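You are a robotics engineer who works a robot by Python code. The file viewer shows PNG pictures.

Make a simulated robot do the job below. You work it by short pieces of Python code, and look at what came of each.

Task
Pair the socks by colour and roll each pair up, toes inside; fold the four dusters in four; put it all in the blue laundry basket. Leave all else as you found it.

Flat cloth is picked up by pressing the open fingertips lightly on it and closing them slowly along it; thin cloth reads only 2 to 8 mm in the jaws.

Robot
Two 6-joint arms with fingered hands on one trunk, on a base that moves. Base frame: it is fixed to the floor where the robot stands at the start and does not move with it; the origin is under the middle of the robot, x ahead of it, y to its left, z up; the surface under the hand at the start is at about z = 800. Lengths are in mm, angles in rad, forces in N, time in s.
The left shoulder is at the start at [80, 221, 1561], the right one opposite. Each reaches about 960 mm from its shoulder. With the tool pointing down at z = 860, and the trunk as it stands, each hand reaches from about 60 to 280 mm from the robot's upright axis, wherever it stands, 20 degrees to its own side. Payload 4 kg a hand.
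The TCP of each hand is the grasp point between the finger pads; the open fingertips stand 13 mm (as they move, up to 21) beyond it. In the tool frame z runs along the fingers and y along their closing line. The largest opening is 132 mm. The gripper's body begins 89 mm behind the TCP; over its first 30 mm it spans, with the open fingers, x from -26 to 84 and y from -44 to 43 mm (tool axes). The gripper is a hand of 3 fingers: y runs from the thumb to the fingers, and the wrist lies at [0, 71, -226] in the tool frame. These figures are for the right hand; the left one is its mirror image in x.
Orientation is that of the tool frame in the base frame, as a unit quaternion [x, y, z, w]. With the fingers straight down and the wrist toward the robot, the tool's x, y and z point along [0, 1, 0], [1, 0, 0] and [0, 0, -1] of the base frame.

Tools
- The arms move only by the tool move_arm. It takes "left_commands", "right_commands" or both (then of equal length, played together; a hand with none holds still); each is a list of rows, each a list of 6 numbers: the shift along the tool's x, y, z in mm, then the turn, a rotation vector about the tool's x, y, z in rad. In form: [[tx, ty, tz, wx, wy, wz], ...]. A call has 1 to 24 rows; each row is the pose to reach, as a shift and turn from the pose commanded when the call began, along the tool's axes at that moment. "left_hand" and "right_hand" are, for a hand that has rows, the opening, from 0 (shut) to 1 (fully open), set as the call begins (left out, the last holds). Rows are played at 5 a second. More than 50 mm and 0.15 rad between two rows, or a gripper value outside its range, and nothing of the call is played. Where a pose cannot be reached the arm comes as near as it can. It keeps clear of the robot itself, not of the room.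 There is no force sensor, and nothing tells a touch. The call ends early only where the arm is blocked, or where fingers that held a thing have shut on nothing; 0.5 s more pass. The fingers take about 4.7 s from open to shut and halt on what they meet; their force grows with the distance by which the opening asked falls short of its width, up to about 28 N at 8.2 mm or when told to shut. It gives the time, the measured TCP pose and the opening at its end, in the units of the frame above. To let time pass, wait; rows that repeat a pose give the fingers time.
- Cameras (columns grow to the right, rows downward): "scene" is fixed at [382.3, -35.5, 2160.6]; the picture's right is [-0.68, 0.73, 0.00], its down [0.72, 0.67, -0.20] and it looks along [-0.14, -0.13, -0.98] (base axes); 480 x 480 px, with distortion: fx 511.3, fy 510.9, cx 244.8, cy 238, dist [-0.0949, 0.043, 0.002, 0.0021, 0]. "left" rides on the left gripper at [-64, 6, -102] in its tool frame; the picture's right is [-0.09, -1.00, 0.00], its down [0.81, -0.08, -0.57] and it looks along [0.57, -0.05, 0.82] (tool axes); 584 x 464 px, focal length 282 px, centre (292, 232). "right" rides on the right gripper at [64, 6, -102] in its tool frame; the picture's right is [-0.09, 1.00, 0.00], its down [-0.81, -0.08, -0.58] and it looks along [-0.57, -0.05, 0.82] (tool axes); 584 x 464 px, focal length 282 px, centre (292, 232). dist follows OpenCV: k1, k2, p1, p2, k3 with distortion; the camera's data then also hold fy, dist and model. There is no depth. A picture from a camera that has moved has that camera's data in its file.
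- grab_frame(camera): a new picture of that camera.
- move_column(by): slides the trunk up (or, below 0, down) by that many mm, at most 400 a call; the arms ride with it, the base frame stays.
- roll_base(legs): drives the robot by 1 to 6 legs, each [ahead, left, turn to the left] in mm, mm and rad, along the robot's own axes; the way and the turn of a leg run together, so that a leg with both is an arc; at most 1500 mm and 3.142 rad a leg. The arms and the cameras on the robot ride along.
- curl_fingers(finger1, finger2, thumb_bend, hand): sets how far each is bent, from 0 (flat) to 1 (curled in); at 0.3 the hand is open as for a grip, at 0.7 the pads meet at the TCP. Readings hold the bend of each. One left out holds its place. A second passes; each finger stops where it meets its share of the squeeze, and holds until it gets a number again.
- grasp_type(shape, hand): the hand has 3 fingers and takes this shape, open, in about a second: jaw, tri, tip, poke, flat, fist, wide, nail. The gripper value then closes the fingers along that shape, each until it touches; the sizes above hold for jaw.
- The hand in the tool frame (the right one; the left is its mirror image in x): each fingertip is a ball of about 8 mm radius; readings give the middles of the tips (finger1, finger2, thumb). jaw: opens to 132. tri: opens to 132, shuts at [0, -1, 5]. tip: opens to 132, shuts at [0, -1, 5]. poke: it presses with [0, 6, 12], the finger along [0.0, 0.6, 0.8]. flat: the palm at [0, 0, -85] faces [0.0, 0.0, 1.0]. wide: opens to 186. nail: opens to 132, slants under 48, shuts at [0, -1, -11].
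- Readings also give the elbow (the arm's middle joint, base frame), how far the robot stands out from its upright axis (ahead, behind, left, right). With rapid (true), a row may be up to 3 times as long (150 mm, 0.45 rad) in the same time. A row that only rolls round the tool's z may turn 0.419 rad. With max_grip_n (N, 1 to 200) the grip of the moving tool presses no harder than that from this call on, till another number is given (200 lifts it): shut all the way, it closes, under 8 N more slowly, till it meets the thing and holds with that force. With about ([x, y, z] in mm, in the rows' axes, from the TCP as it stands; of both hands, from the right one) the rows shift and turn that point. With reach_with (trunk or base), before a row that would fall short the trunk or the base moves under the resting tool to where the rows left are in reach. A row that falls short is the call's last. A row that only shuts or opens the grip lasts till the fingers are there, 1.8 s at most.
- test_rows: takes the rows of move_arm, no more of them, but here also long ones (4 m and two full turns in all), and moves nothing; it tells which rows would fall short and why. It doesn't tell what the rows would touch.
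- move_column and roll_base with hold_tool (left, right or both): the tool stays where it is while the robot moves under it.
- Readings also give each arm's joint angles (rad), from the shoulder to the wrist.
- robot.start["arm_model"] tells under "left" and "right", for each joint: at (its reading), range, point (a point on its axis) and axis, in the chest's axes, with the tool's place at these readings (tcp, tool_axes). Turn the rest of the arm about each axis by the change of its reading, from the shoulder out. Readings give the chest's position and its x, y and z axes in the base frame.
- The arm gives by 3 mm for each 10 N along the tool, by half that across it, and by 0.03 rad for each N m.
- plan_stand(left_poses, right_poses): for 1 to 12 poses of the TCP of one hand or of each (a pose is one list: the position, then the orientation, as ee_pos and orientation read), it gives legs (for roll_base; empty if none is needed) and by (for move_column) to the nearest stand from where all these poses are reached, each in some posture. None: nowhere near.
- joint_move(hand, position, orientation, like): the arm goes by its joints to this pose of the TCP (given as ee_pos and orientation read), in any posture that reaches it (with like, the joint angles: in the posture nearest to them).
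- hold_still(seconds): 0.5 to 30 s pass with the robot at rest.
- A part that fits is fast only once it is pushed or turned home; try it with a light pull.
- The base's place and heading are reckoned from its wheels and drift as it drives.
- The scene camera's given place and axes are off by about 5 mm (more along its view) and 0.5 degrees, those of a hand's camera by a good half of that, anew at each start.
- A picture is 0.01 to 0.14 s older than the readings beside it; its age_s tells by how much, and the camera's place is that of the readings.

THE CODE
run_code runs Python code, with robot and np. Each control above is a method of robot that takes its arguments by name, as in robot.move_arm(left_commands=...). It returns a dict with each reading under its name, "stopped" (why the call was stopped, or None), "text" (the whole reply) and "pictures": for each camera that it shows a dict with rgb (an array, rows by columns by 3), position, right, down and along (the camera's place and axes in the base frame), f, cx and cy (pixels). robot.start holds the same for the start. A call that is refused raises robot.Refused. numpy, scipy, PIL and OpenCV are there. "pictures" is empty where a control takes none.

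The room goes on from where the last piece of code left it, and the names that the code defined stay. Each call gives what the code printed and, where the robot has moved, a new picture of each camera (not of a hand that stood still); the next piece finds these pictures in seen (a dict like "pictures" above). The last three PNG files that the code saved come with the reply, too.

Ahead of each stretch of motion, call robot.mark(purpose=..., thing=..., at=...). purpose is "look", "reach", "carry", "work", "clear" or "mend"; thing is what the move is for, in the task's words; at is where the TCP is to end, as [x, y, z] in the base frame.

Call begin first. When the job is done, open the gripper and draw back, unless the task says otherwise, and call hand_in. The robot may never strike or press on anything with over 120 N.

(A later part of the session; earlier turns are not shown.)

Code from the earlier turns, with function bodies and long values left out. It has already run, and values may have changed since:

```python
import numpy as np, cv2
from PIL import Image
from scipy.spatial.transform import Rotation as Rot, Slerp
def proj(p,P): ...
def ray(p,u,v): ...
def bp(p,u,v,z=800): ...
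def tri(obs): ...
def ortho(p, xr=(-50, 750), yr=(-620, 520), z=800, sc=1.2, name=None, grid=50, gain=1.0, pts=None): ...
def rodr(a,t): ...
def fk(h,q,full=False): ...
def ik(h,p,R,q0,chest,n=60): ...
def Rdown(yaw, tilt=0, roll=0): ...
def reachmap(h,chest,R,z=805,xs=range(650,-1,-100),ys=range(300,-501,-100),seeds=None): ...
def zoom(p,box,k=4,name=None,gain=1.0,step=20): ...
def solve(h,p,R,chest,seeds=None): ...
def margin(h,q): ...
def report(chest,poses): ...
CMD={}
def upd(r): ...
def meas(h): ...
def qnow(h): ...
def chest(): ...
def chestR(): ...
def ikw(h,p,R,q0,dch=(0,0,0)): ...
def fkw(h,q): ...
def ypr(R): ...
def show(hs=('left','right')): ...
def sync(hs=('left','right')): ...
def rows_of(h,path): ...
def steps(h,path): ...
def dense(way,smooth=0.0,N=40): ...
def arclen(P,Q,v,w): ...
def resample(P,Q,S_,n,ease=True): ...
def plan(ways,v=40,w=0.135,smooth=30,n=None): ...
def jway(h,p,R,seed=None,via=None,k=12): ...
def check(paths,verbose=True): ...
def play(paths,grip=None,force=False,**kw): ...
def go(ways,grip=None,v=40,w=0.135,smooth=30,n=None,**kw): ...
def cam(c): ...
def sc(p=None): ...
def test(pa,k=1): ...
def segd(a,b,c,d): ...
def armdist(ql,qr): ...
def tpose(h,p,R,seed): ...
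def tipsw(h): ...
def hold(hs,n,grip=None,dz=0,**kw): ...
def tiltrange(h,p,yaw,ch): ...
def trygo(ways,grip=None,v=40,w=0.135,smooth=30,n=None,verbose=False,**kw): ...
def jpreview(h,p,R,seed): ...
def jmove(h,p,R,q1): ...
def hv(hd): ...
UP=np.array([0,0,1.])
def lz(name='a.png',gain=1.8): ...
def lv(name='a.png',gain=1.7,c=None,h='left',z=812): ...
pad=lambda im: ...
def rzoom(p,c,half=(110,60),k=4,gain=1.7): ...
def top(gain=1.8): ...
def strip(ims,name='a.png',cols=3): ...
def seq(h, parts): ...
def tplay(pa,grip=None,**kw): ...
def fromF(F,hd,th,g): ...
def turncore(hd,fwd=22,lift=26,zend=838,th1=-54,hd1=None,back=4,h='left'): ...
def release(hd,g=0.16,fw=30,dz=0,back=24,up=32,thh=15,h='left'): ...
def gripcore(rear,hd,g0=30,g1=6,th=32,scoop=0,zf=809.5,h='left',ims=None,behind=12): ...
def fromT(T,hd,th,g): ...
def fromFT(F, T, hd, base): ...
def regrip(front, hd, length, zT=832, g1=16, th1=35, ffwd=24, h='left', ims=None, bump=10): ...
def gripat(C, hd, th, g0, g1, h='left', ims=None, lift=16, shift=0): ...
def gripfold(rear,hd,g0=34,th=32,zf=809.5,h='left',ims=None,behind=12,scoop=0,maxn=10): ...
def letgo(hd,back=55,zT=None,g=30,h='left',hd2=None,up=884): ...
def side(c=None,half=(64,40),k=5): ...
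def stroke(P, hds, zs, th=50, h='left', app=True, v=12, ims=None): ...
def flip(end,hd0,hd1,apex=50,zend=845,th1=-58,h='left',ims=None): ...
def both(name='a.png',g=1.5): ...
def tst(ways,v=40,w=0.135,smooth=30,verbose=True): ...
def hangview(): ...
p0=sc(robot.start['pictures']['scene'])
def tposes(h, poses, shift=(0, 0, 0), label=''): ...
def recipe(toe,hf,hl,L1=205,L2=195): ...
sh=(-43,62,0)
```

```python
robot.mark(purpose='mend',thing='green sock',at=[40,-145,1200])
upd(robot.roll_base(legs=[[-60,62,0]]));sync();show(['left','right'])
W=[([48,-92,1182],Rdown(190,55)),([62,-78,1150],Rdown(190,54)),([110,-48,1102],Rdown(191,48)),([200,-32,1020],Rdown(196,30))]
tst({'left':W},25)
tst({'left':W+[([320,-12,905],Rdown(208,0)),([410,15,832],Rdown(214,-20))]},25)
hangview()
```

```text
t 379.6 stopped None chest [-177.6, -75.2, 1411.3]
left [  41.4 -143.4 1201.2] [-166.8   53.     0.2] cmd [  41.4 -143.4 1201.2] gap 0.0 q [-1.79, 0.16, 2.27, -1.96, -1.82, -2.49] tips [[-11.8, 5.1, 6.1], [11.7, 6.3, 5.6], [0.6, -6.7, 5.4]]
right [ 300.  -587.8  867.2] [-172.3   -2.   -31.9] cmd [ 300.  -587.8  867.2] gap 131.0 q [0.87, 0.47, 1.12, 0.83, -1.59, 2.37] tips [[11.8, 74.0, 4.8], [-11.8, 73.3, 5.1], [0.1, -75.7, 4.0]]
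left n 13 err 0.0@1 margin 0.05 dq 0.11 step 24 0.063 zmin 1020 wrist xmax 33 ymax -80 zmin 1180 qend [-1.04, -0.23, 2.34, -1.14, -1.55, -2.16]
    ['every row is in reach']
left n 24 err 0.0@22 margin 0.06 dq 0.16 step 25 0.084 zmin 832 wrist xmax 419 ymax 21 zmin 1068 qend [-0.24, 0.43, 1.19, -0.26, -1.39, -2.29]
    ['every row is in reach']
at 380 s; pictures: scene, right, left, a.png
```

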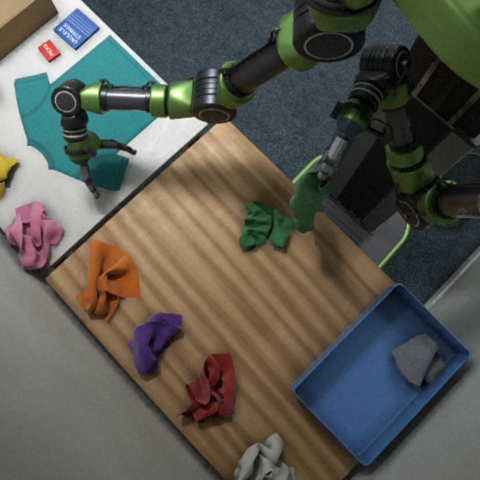

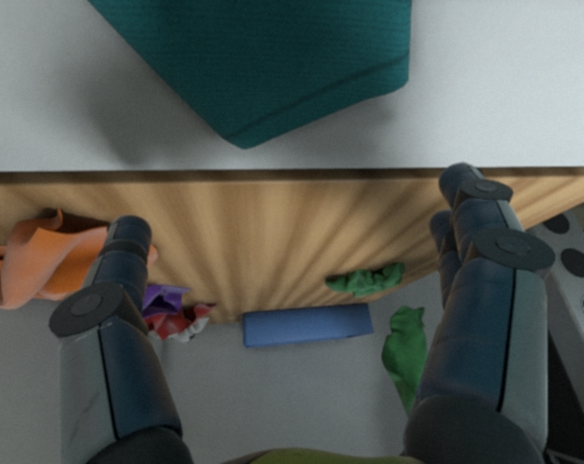

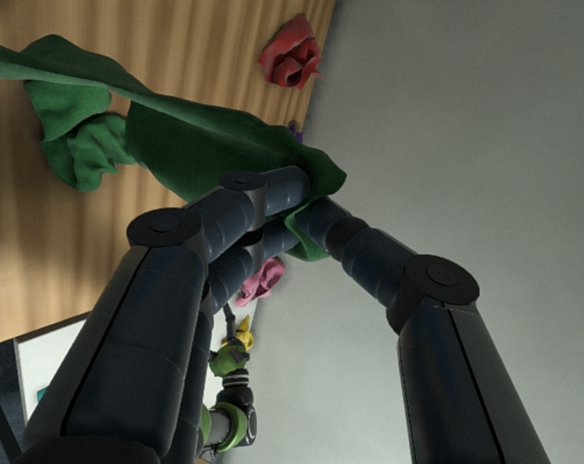

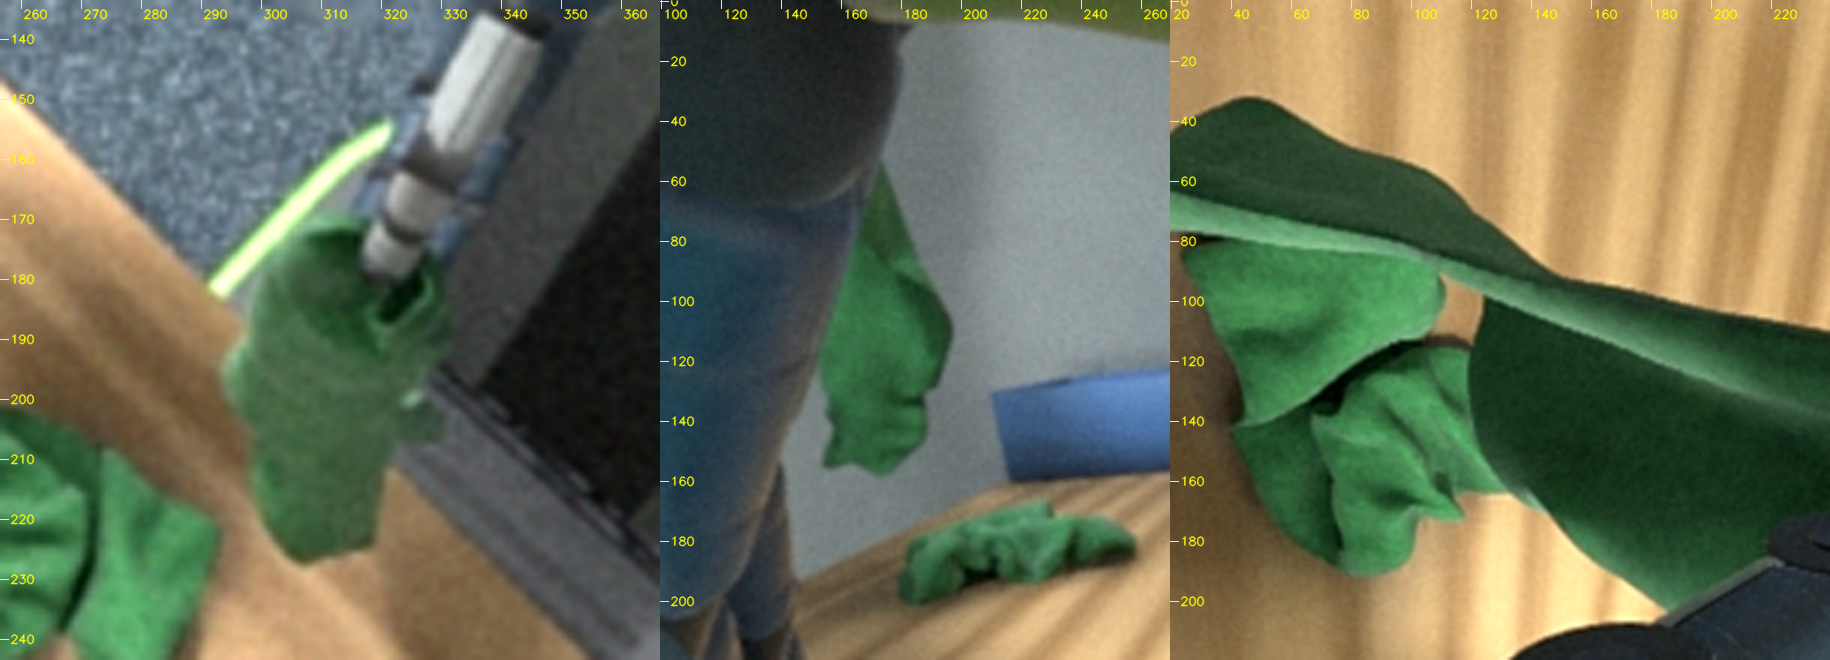

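```python
robot.mark(purpose='mend',thing='green sock',at=[200,-32,1020])
ok=trygo({'left':W},v=25)
def sv(name='b.png',xr=(-20,460),yr=(-330,150),z=803,k=2.0,gain=1.5): return ortho(sc(),xr=xr,yr=yr,z=z,sc=k,name=name,gain=gain)
sv();both()
```

```text
at 384 s; pictures: scene, left, b.png, a.png
```

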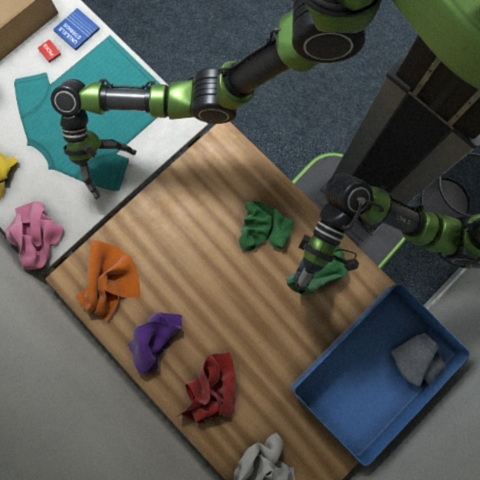

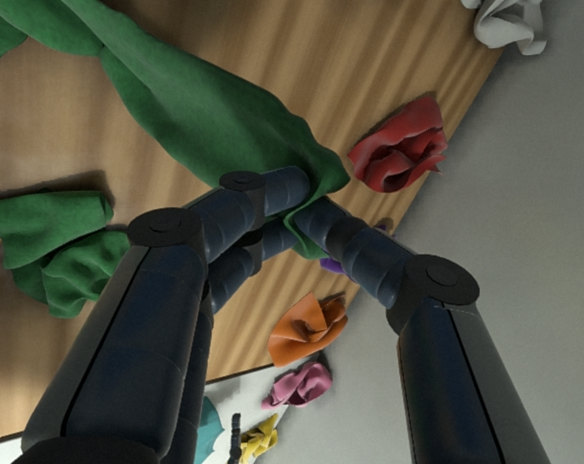

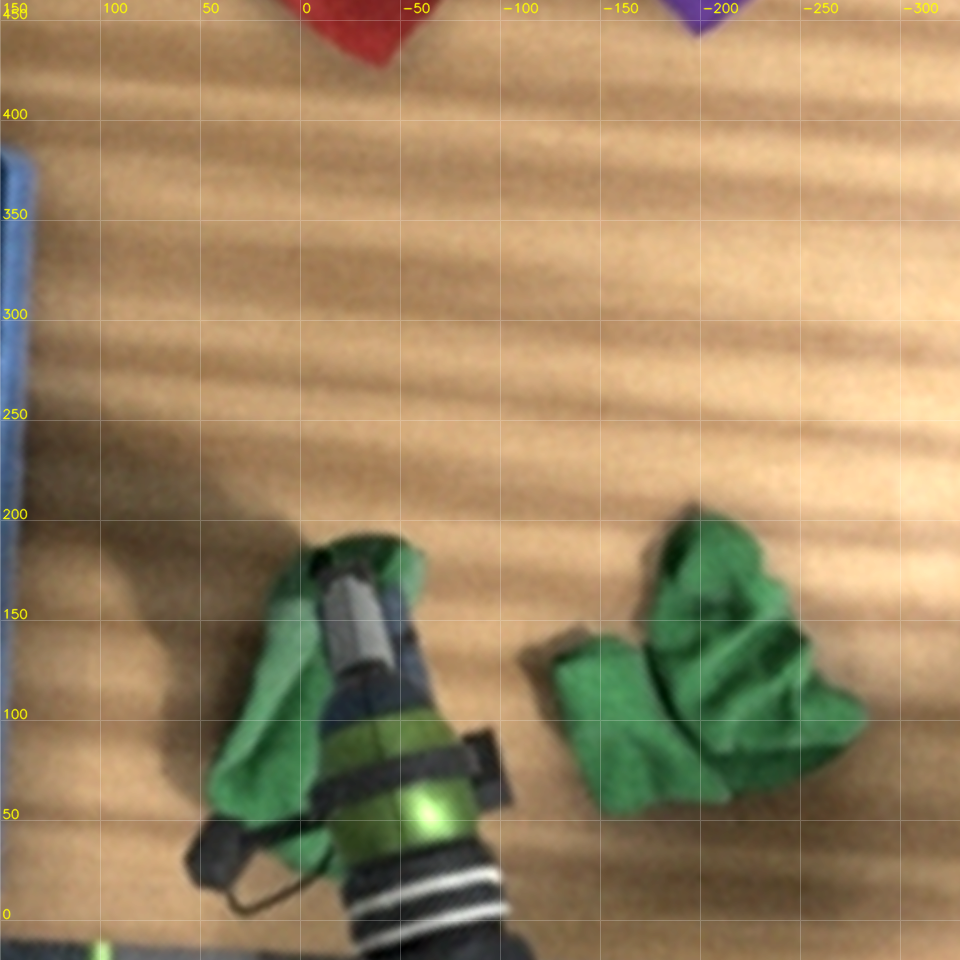

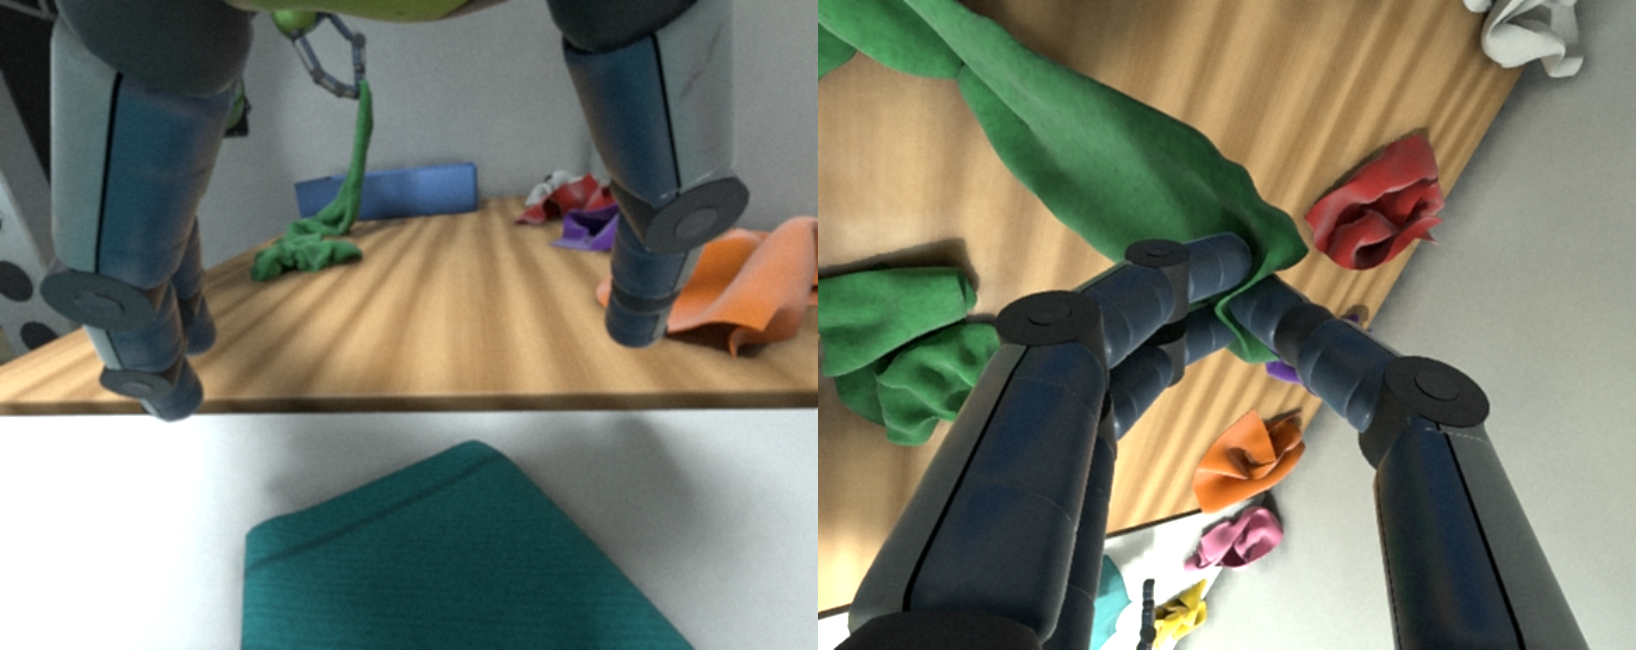

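```python
robot.mark(purpose='mend',thing='green sock',at=[402,10,835])
ok=trygo({'left':[([320,-16,905],Rdown(204,0)),([402,10,835],Rdown(208,-20))]},v=25)
sv();both()
```

```text
at 388 s; pictures: scene, left, b.png, a.png
```

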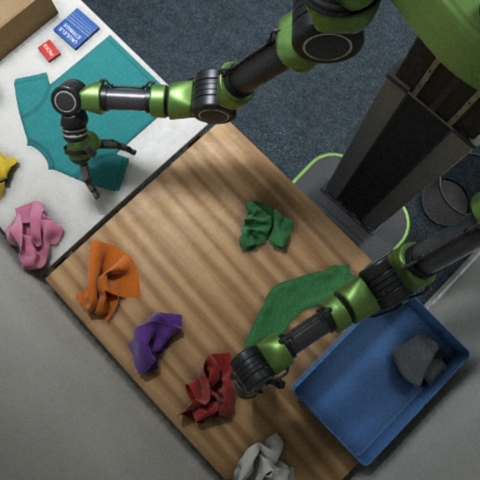

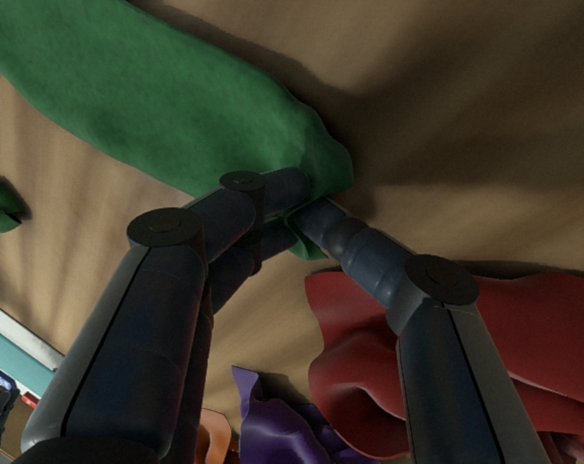

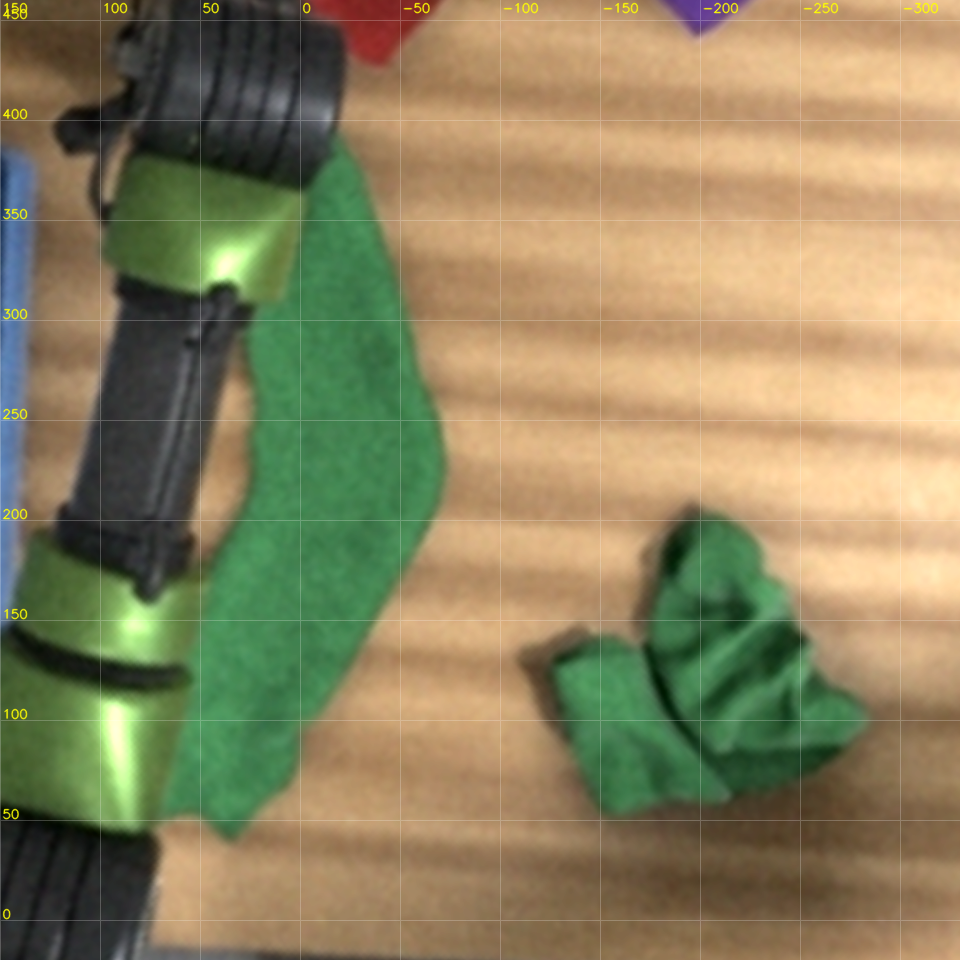

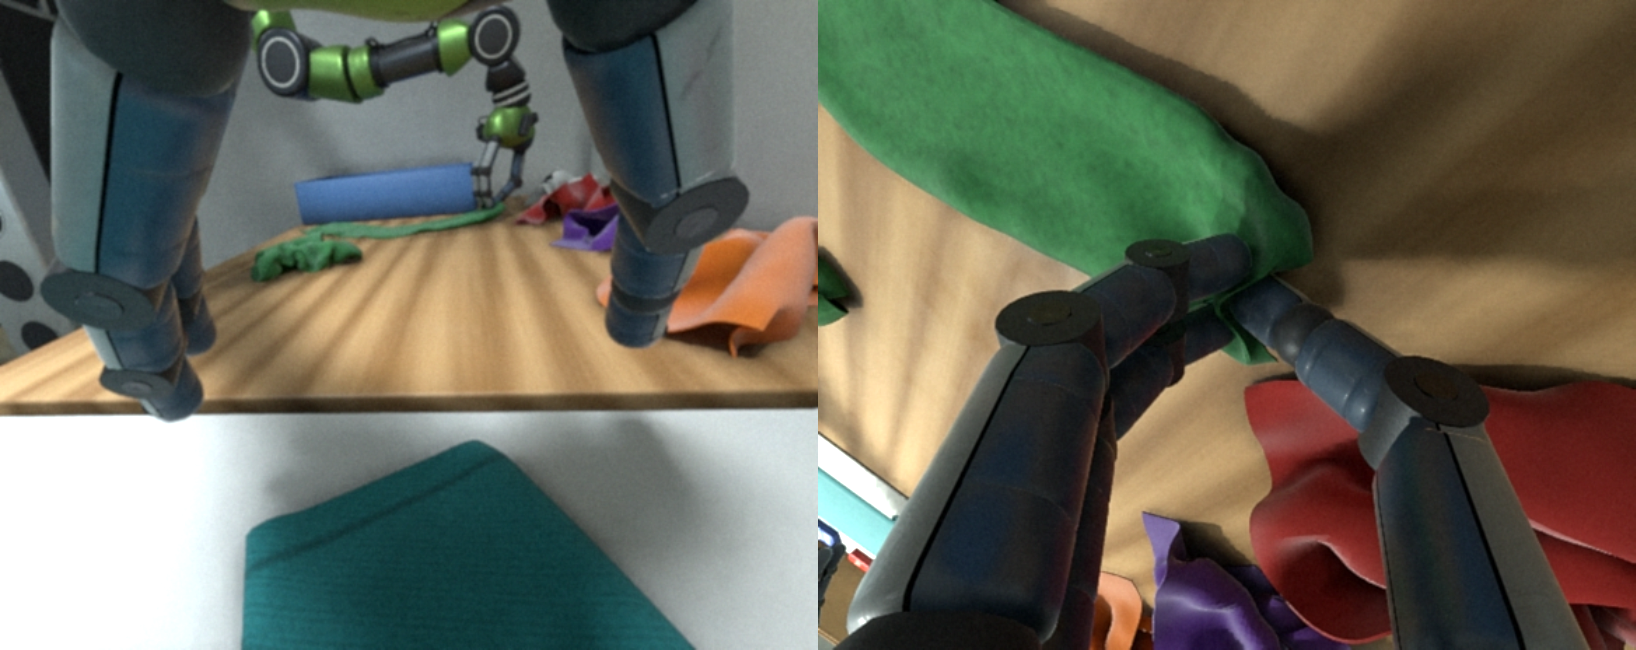

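```python
robot.mark(purpose='clear',thing='green sock',at=[410,14,880])
p=CMD['left'][0].copy();R=CMD['left'][1];H=hv(24)
rows=[(p+H*d+UP*z,Rdown(208,t)) for d,z,t in ((1,-6,-20),(3,-9,-19),(6,-9,-18),(9,-7,-16),(12,0,-13),(13,14,-9))]
ok=tplay({'left':rows},{'left':34/132})
robot.mark(purpose='mend',thing='green sock',at=[75,-180,895])
ok=ok and trygo({'left':[([395,0,900],Rdown(205,-3)),([200,-120,915],Rdown(200,6)),([80,-180,895],Rdown(196,10))]},v=42,verbose=True)
lv('a.png');sv()
Image.fromarray(np.clip(cv2.resize(cam('left')['rgb'],None,fx=2,fy=2)*1.6,0,255).astype(np.uint8)).save('c.png')
```

```text
left n 11 err 0.0@1 margin 0.18 dq 0.16 step 42 0.076 zmin 872 wrist xmax 365 ymax -12 zmin 1104 qend [-1.36, -0.02, 1.91, -0.91, -1.82, -1.77]
at 392 s; pictures: scene, left, a.png, b.png, c.png
```

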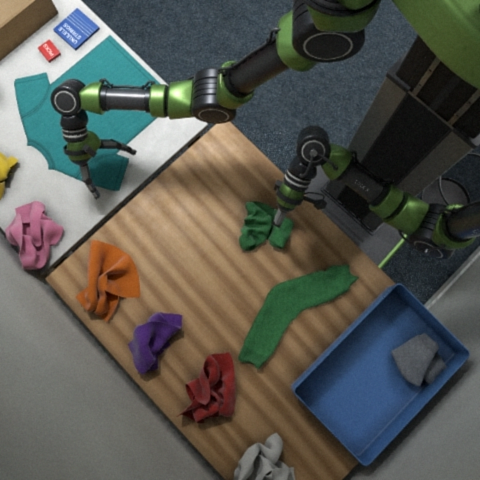

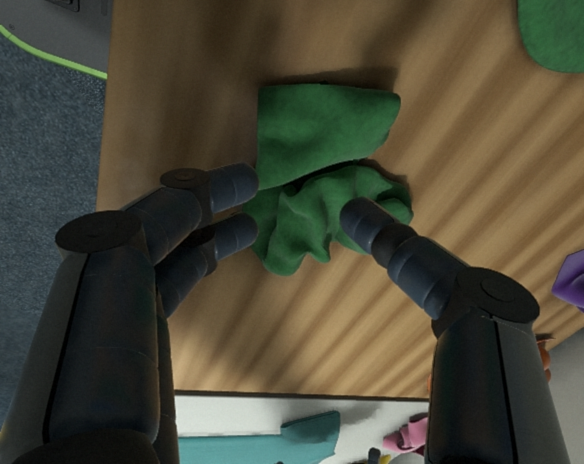

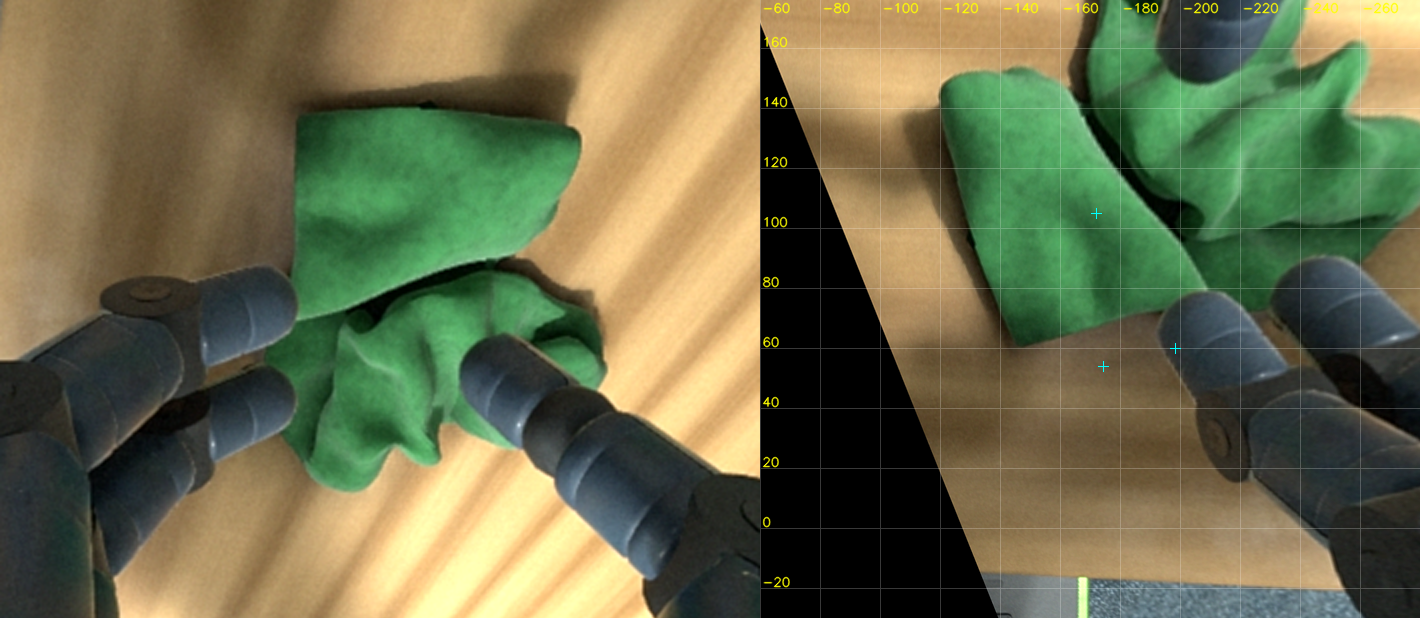

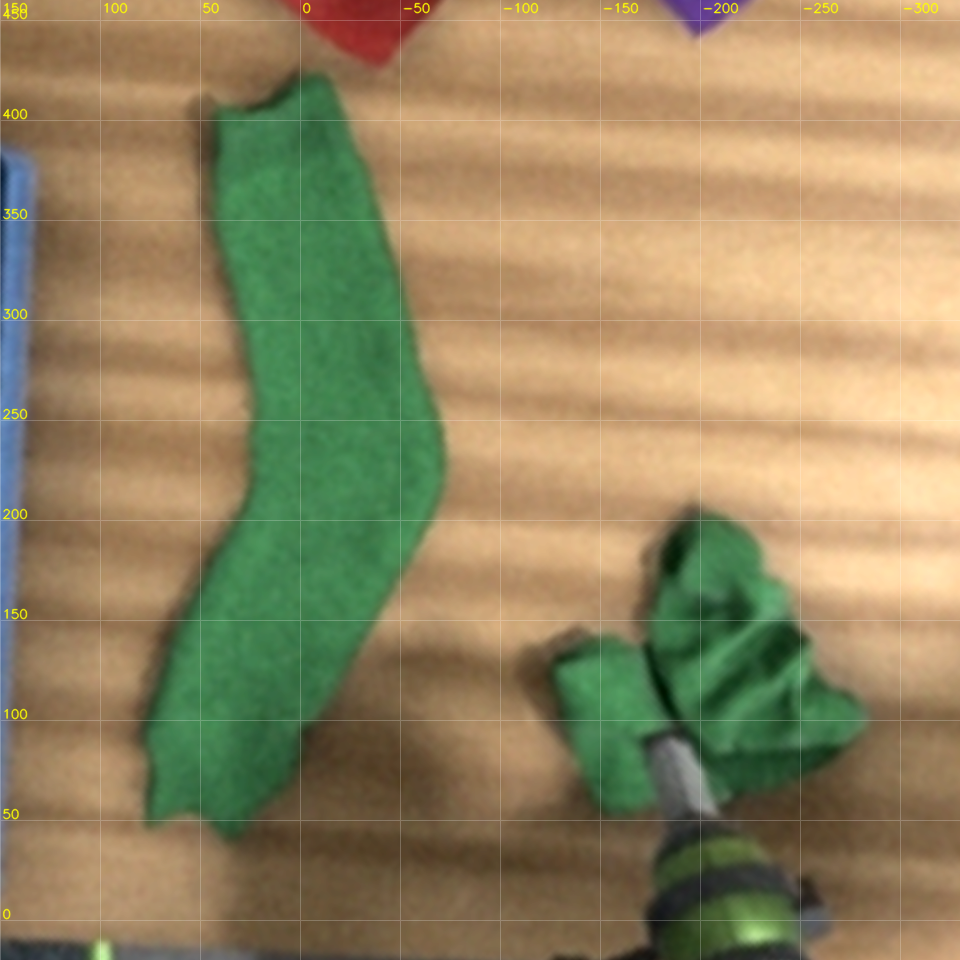

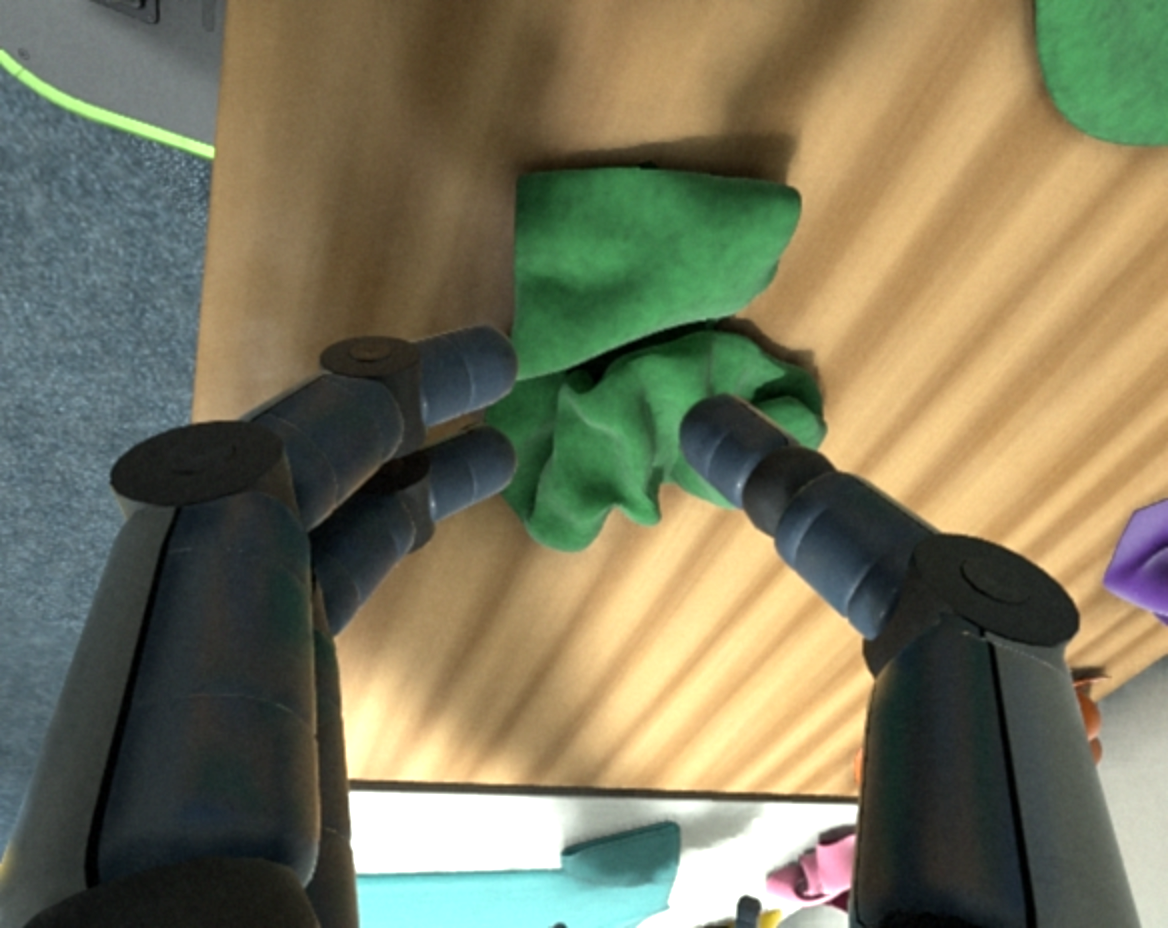

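```python
pl=cam('left');ps=sc();pr=cam('right')
a=zoom(pl,(230,60,430,280),3,gain=2,step=20)
b=zoom(ps,(235,190,301,256),10,gain=1.8,step=10)
c=zoom(pr,(320,240,420,320),6,gain=2,step=20)
c=np.vstack([c,np.zeros((180,600,3),np.uint8)])
Image.fromarray(np.hstack([a,b,c])).save('a.png')
```

```text
at 392 s; pictures: a.png
```

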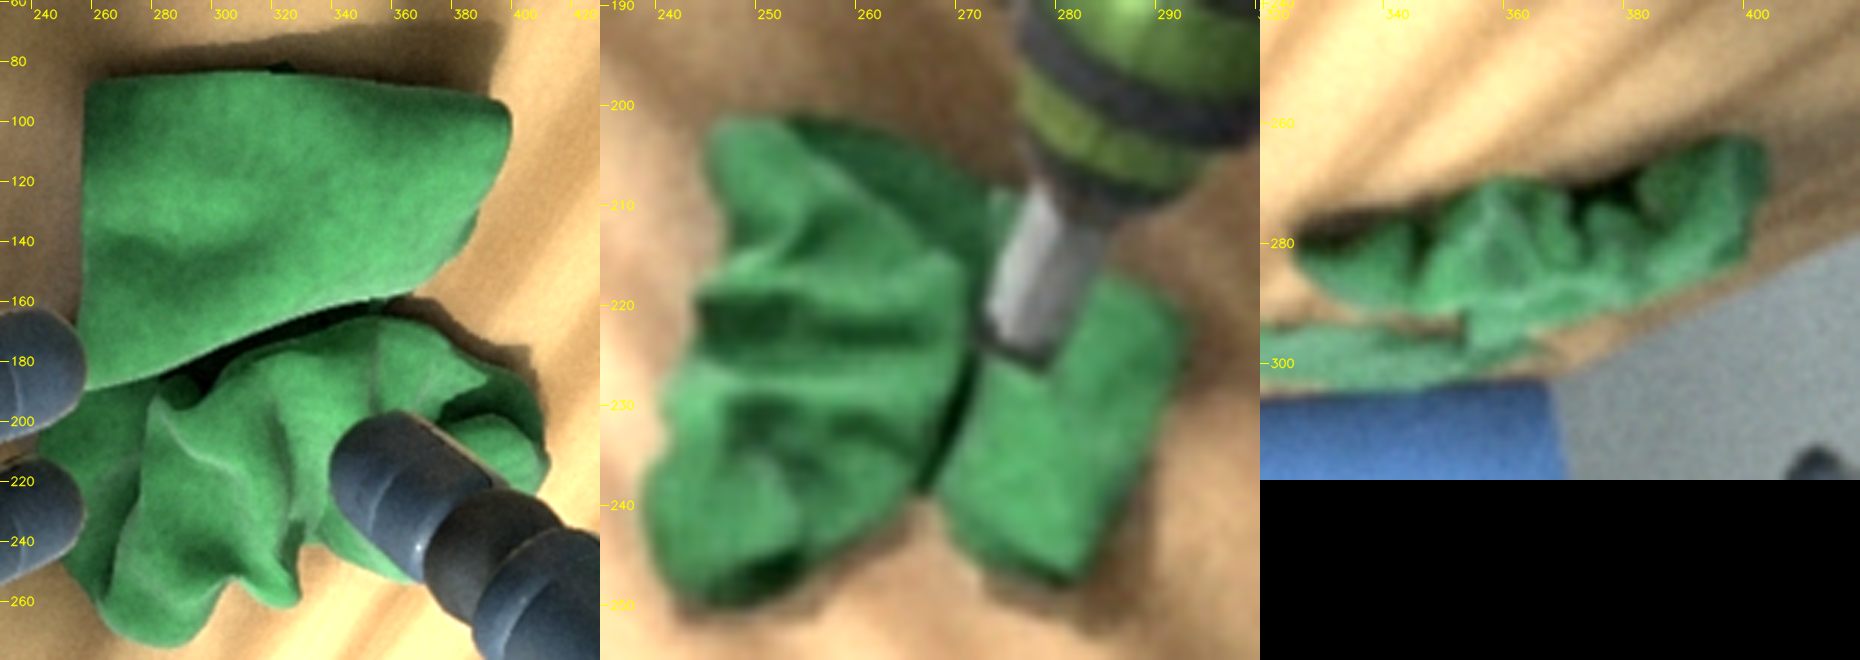

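```python
robot.mark(purpose='mend',thing='green sock',at=[195,-215,890])
ok=trygo({'left':[([195,-218,890],Rdown(186,0))]},v=35)
lv('a.png',z=815)
pl2=cam('left')
a=zoom(pl2,(130,60,430,300),4,gain=2,step=20,name='c.png')
```

```text
at 394 s; pictures: scene, left, a.png, c.png
```

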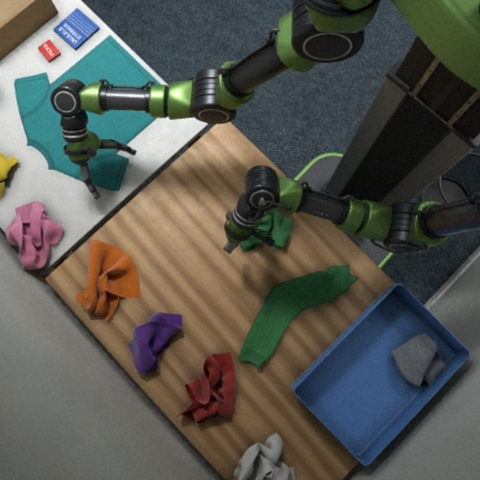

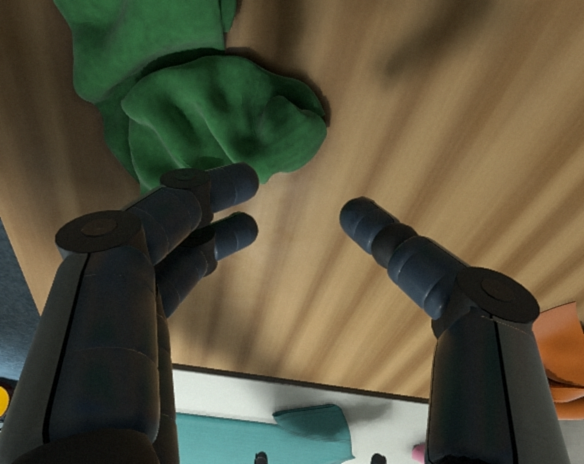

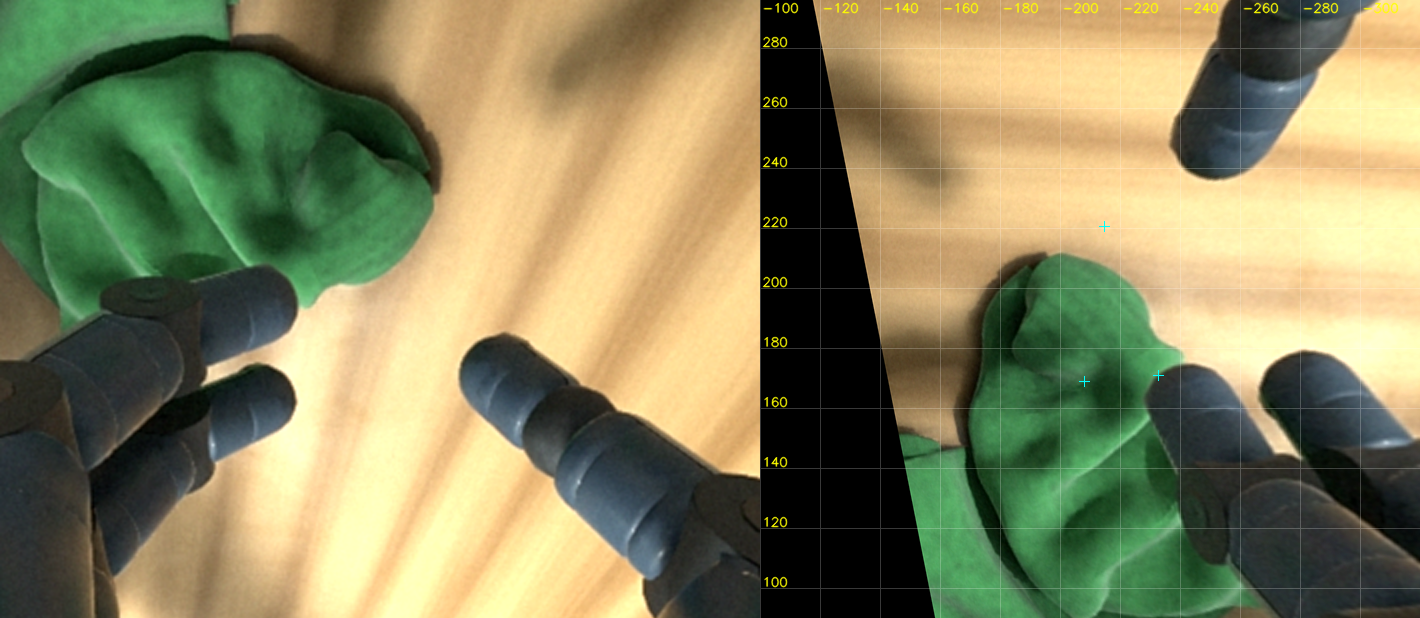

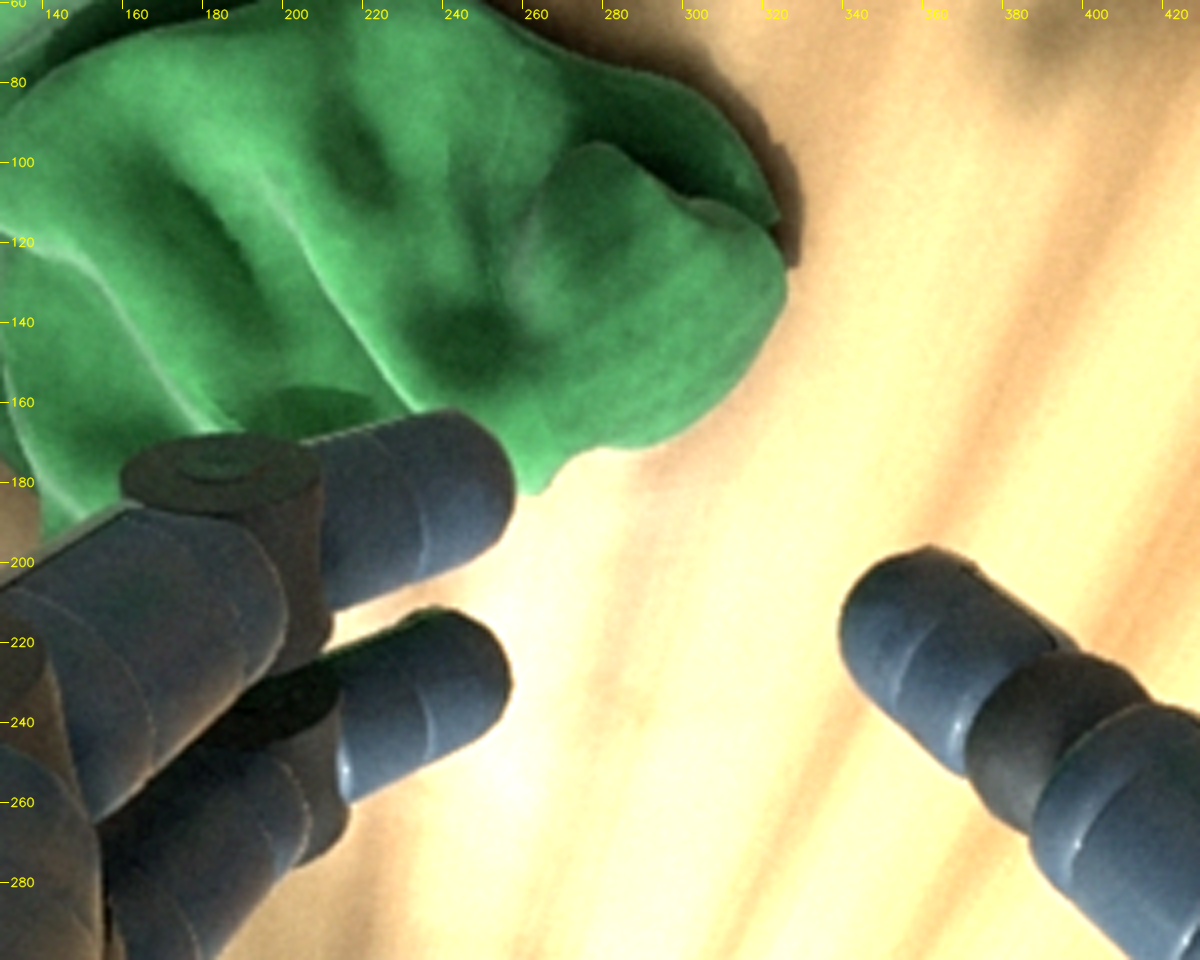

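```python
robot.mark(purpose='mend',thing='green sock',at=[195,-202,816])
hd=26;H=hv(hd)
T0=np.array([219,-190,810.5])
p0,R0=fromT(T0,hd,-8,33)
ims=[]
ok=trygo({'left':[(p0+UP*28+3*H,R0),(p0,R0)]},v=20,w=0.14,smooth=10)
ims.append(top())
if ok:
    n=6
    rows=[fromT(T0-13*H*(i+1)/n,hd,-8+4*(i+1)/n,33+(3-33)*(i+1)/n) for i in range(n)]
    ok=tplay({'left':rows},{'left':0},max_grip_n=14)
    ims.append(top());show(['left'])
    p1=CMD['left'][0]
    ok=trygo({'left':[(p1+[-10,5,110],Rdown(200,8))]},v=30,w=0.14)
    ims.append(top());ims.append(side());show(['left'])
strip(ims,'a.png',2);both('b.png')
```

```text
t 397.2 stopped None chest [-177.8, -74.4, 1411.5]
left [ 197.4 -200.1  817.1] [-1.541e+02 -3.900e+00  1.000e-01] cmd [ 198.2 -200.2  815.2] gap 0.0 q [-0.98, 0.17, 1.51, -0.62, -1.58, -1.74] tips [[-12.2, 6.1, 6.5], [12.6, 7.6, 7.0], [-0.1, -7.0, 5.6]]
t 398.8 stopped None chest [-177.3, -74.6, 1411.4]
left [ 187.9 -194.6  925.4] [-1.597e+02  7.900e+00  1.000e-01] cmd [ 188.2 -195.2  925.2] gap 0.0 q [-1.1, 0.14, 1.82, -0.85, -1.74, -1.93] tips [[-12.1, 6.2, 5.9], [11.6, 6.4, 6.2], [-0.1, -7.0, 5.6]]
at 399 s; pictures: scene, left, a.png, b.png
```

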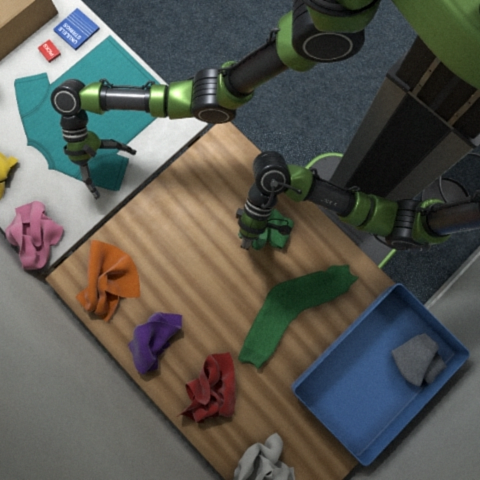

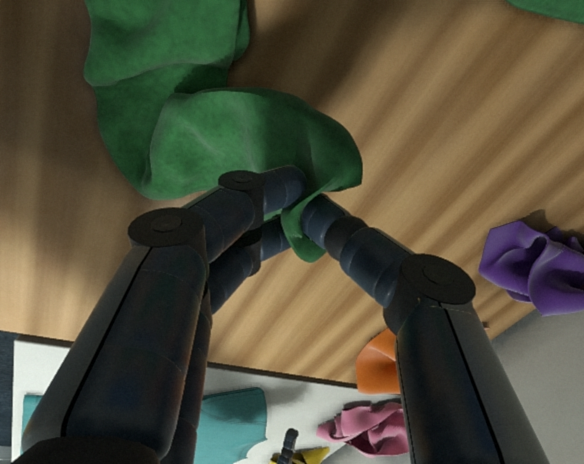

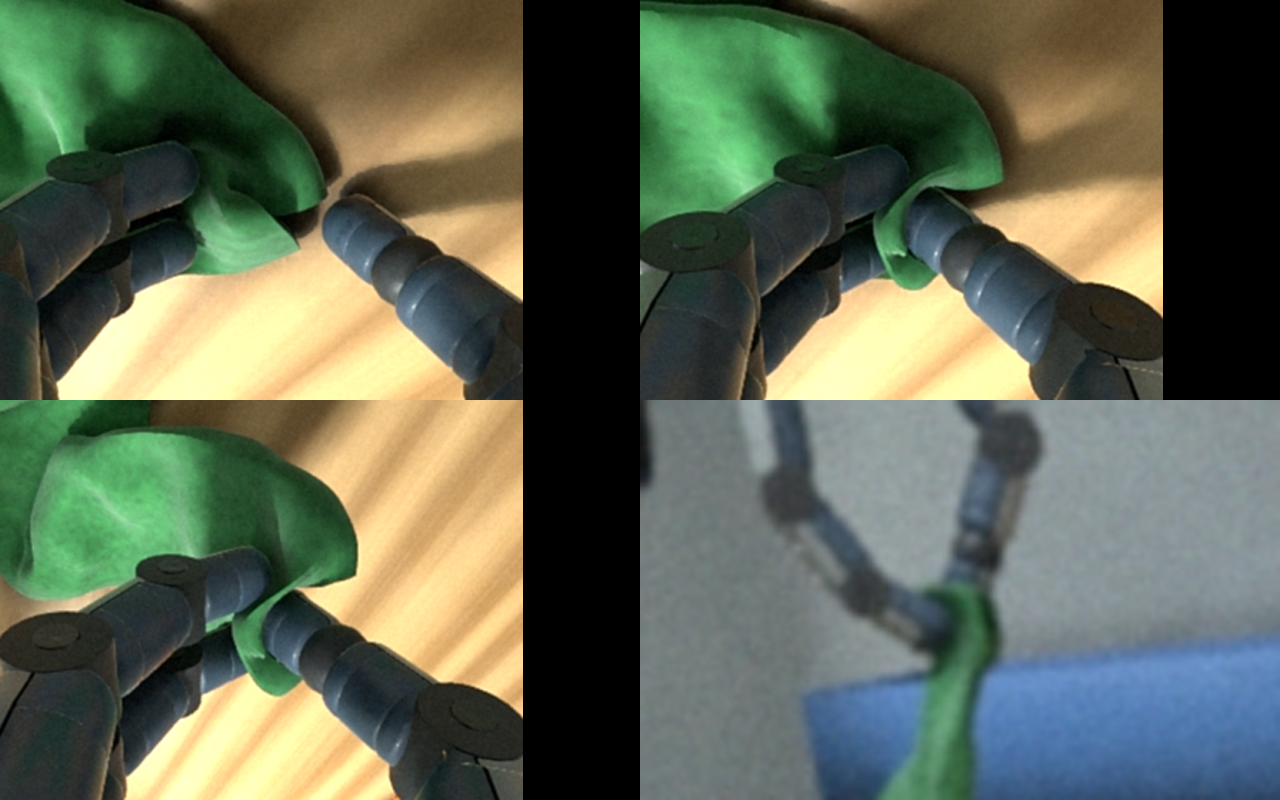

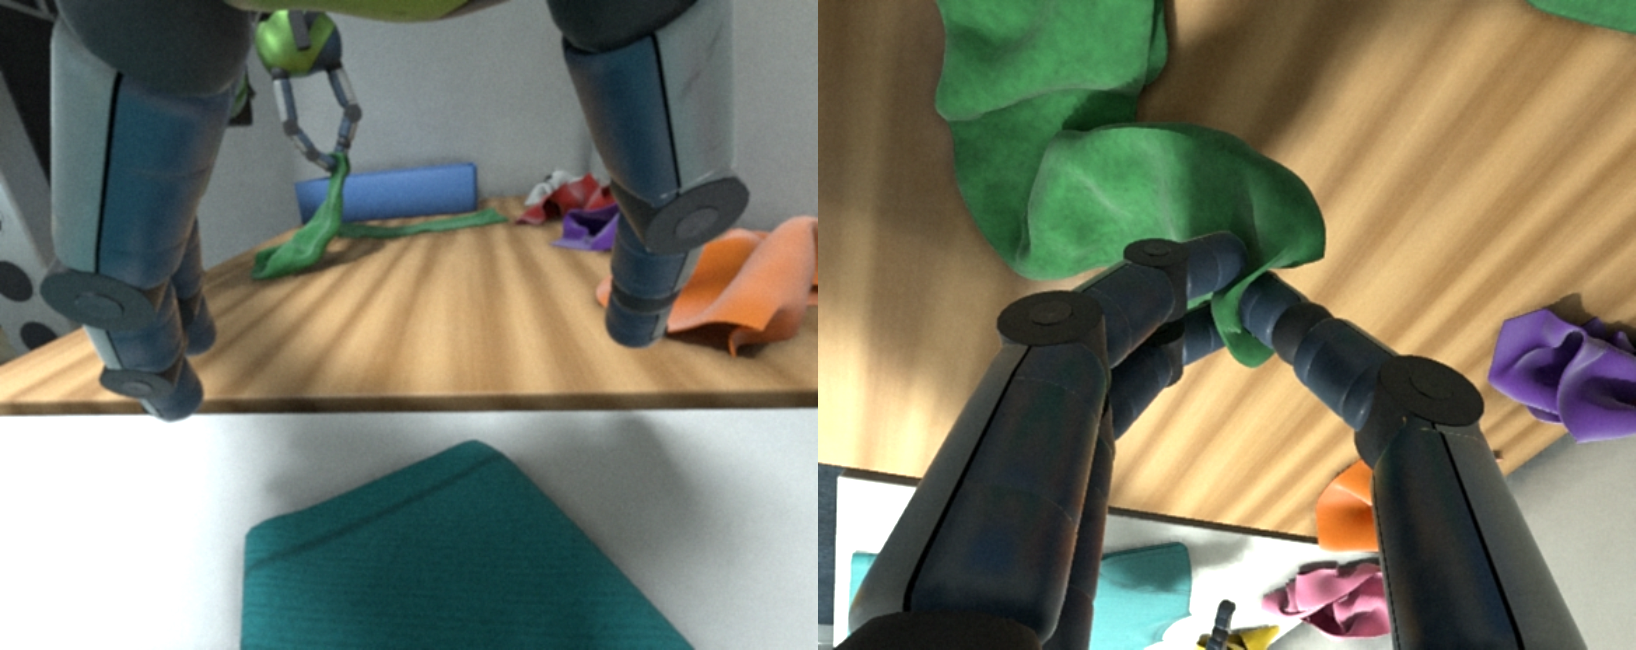

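```python
robot.mark(purpose='mend',thing='green sock',at=[60,-110,1205])
W=[([160,-185,1040],Rdown(196,30)),([110,-160,1170],Rdown(193,48)),([62,-110,1205],Rdown(192,56))]
ok=trygo({'left':W},v=35,verbose=True)
hangview();both('b.png')
```

```text
left n 11 err 0.0@9 margin 0.11 dq 0.13 step 33 0.110 zmin 945 wrist xmax 75 ymax -157 zmin 1151 qend [-1.76, 0.05, 2.37, -1.95, -1.75, -2.48]
at 403 s; pictures: scene, left, a.png, b.png
```

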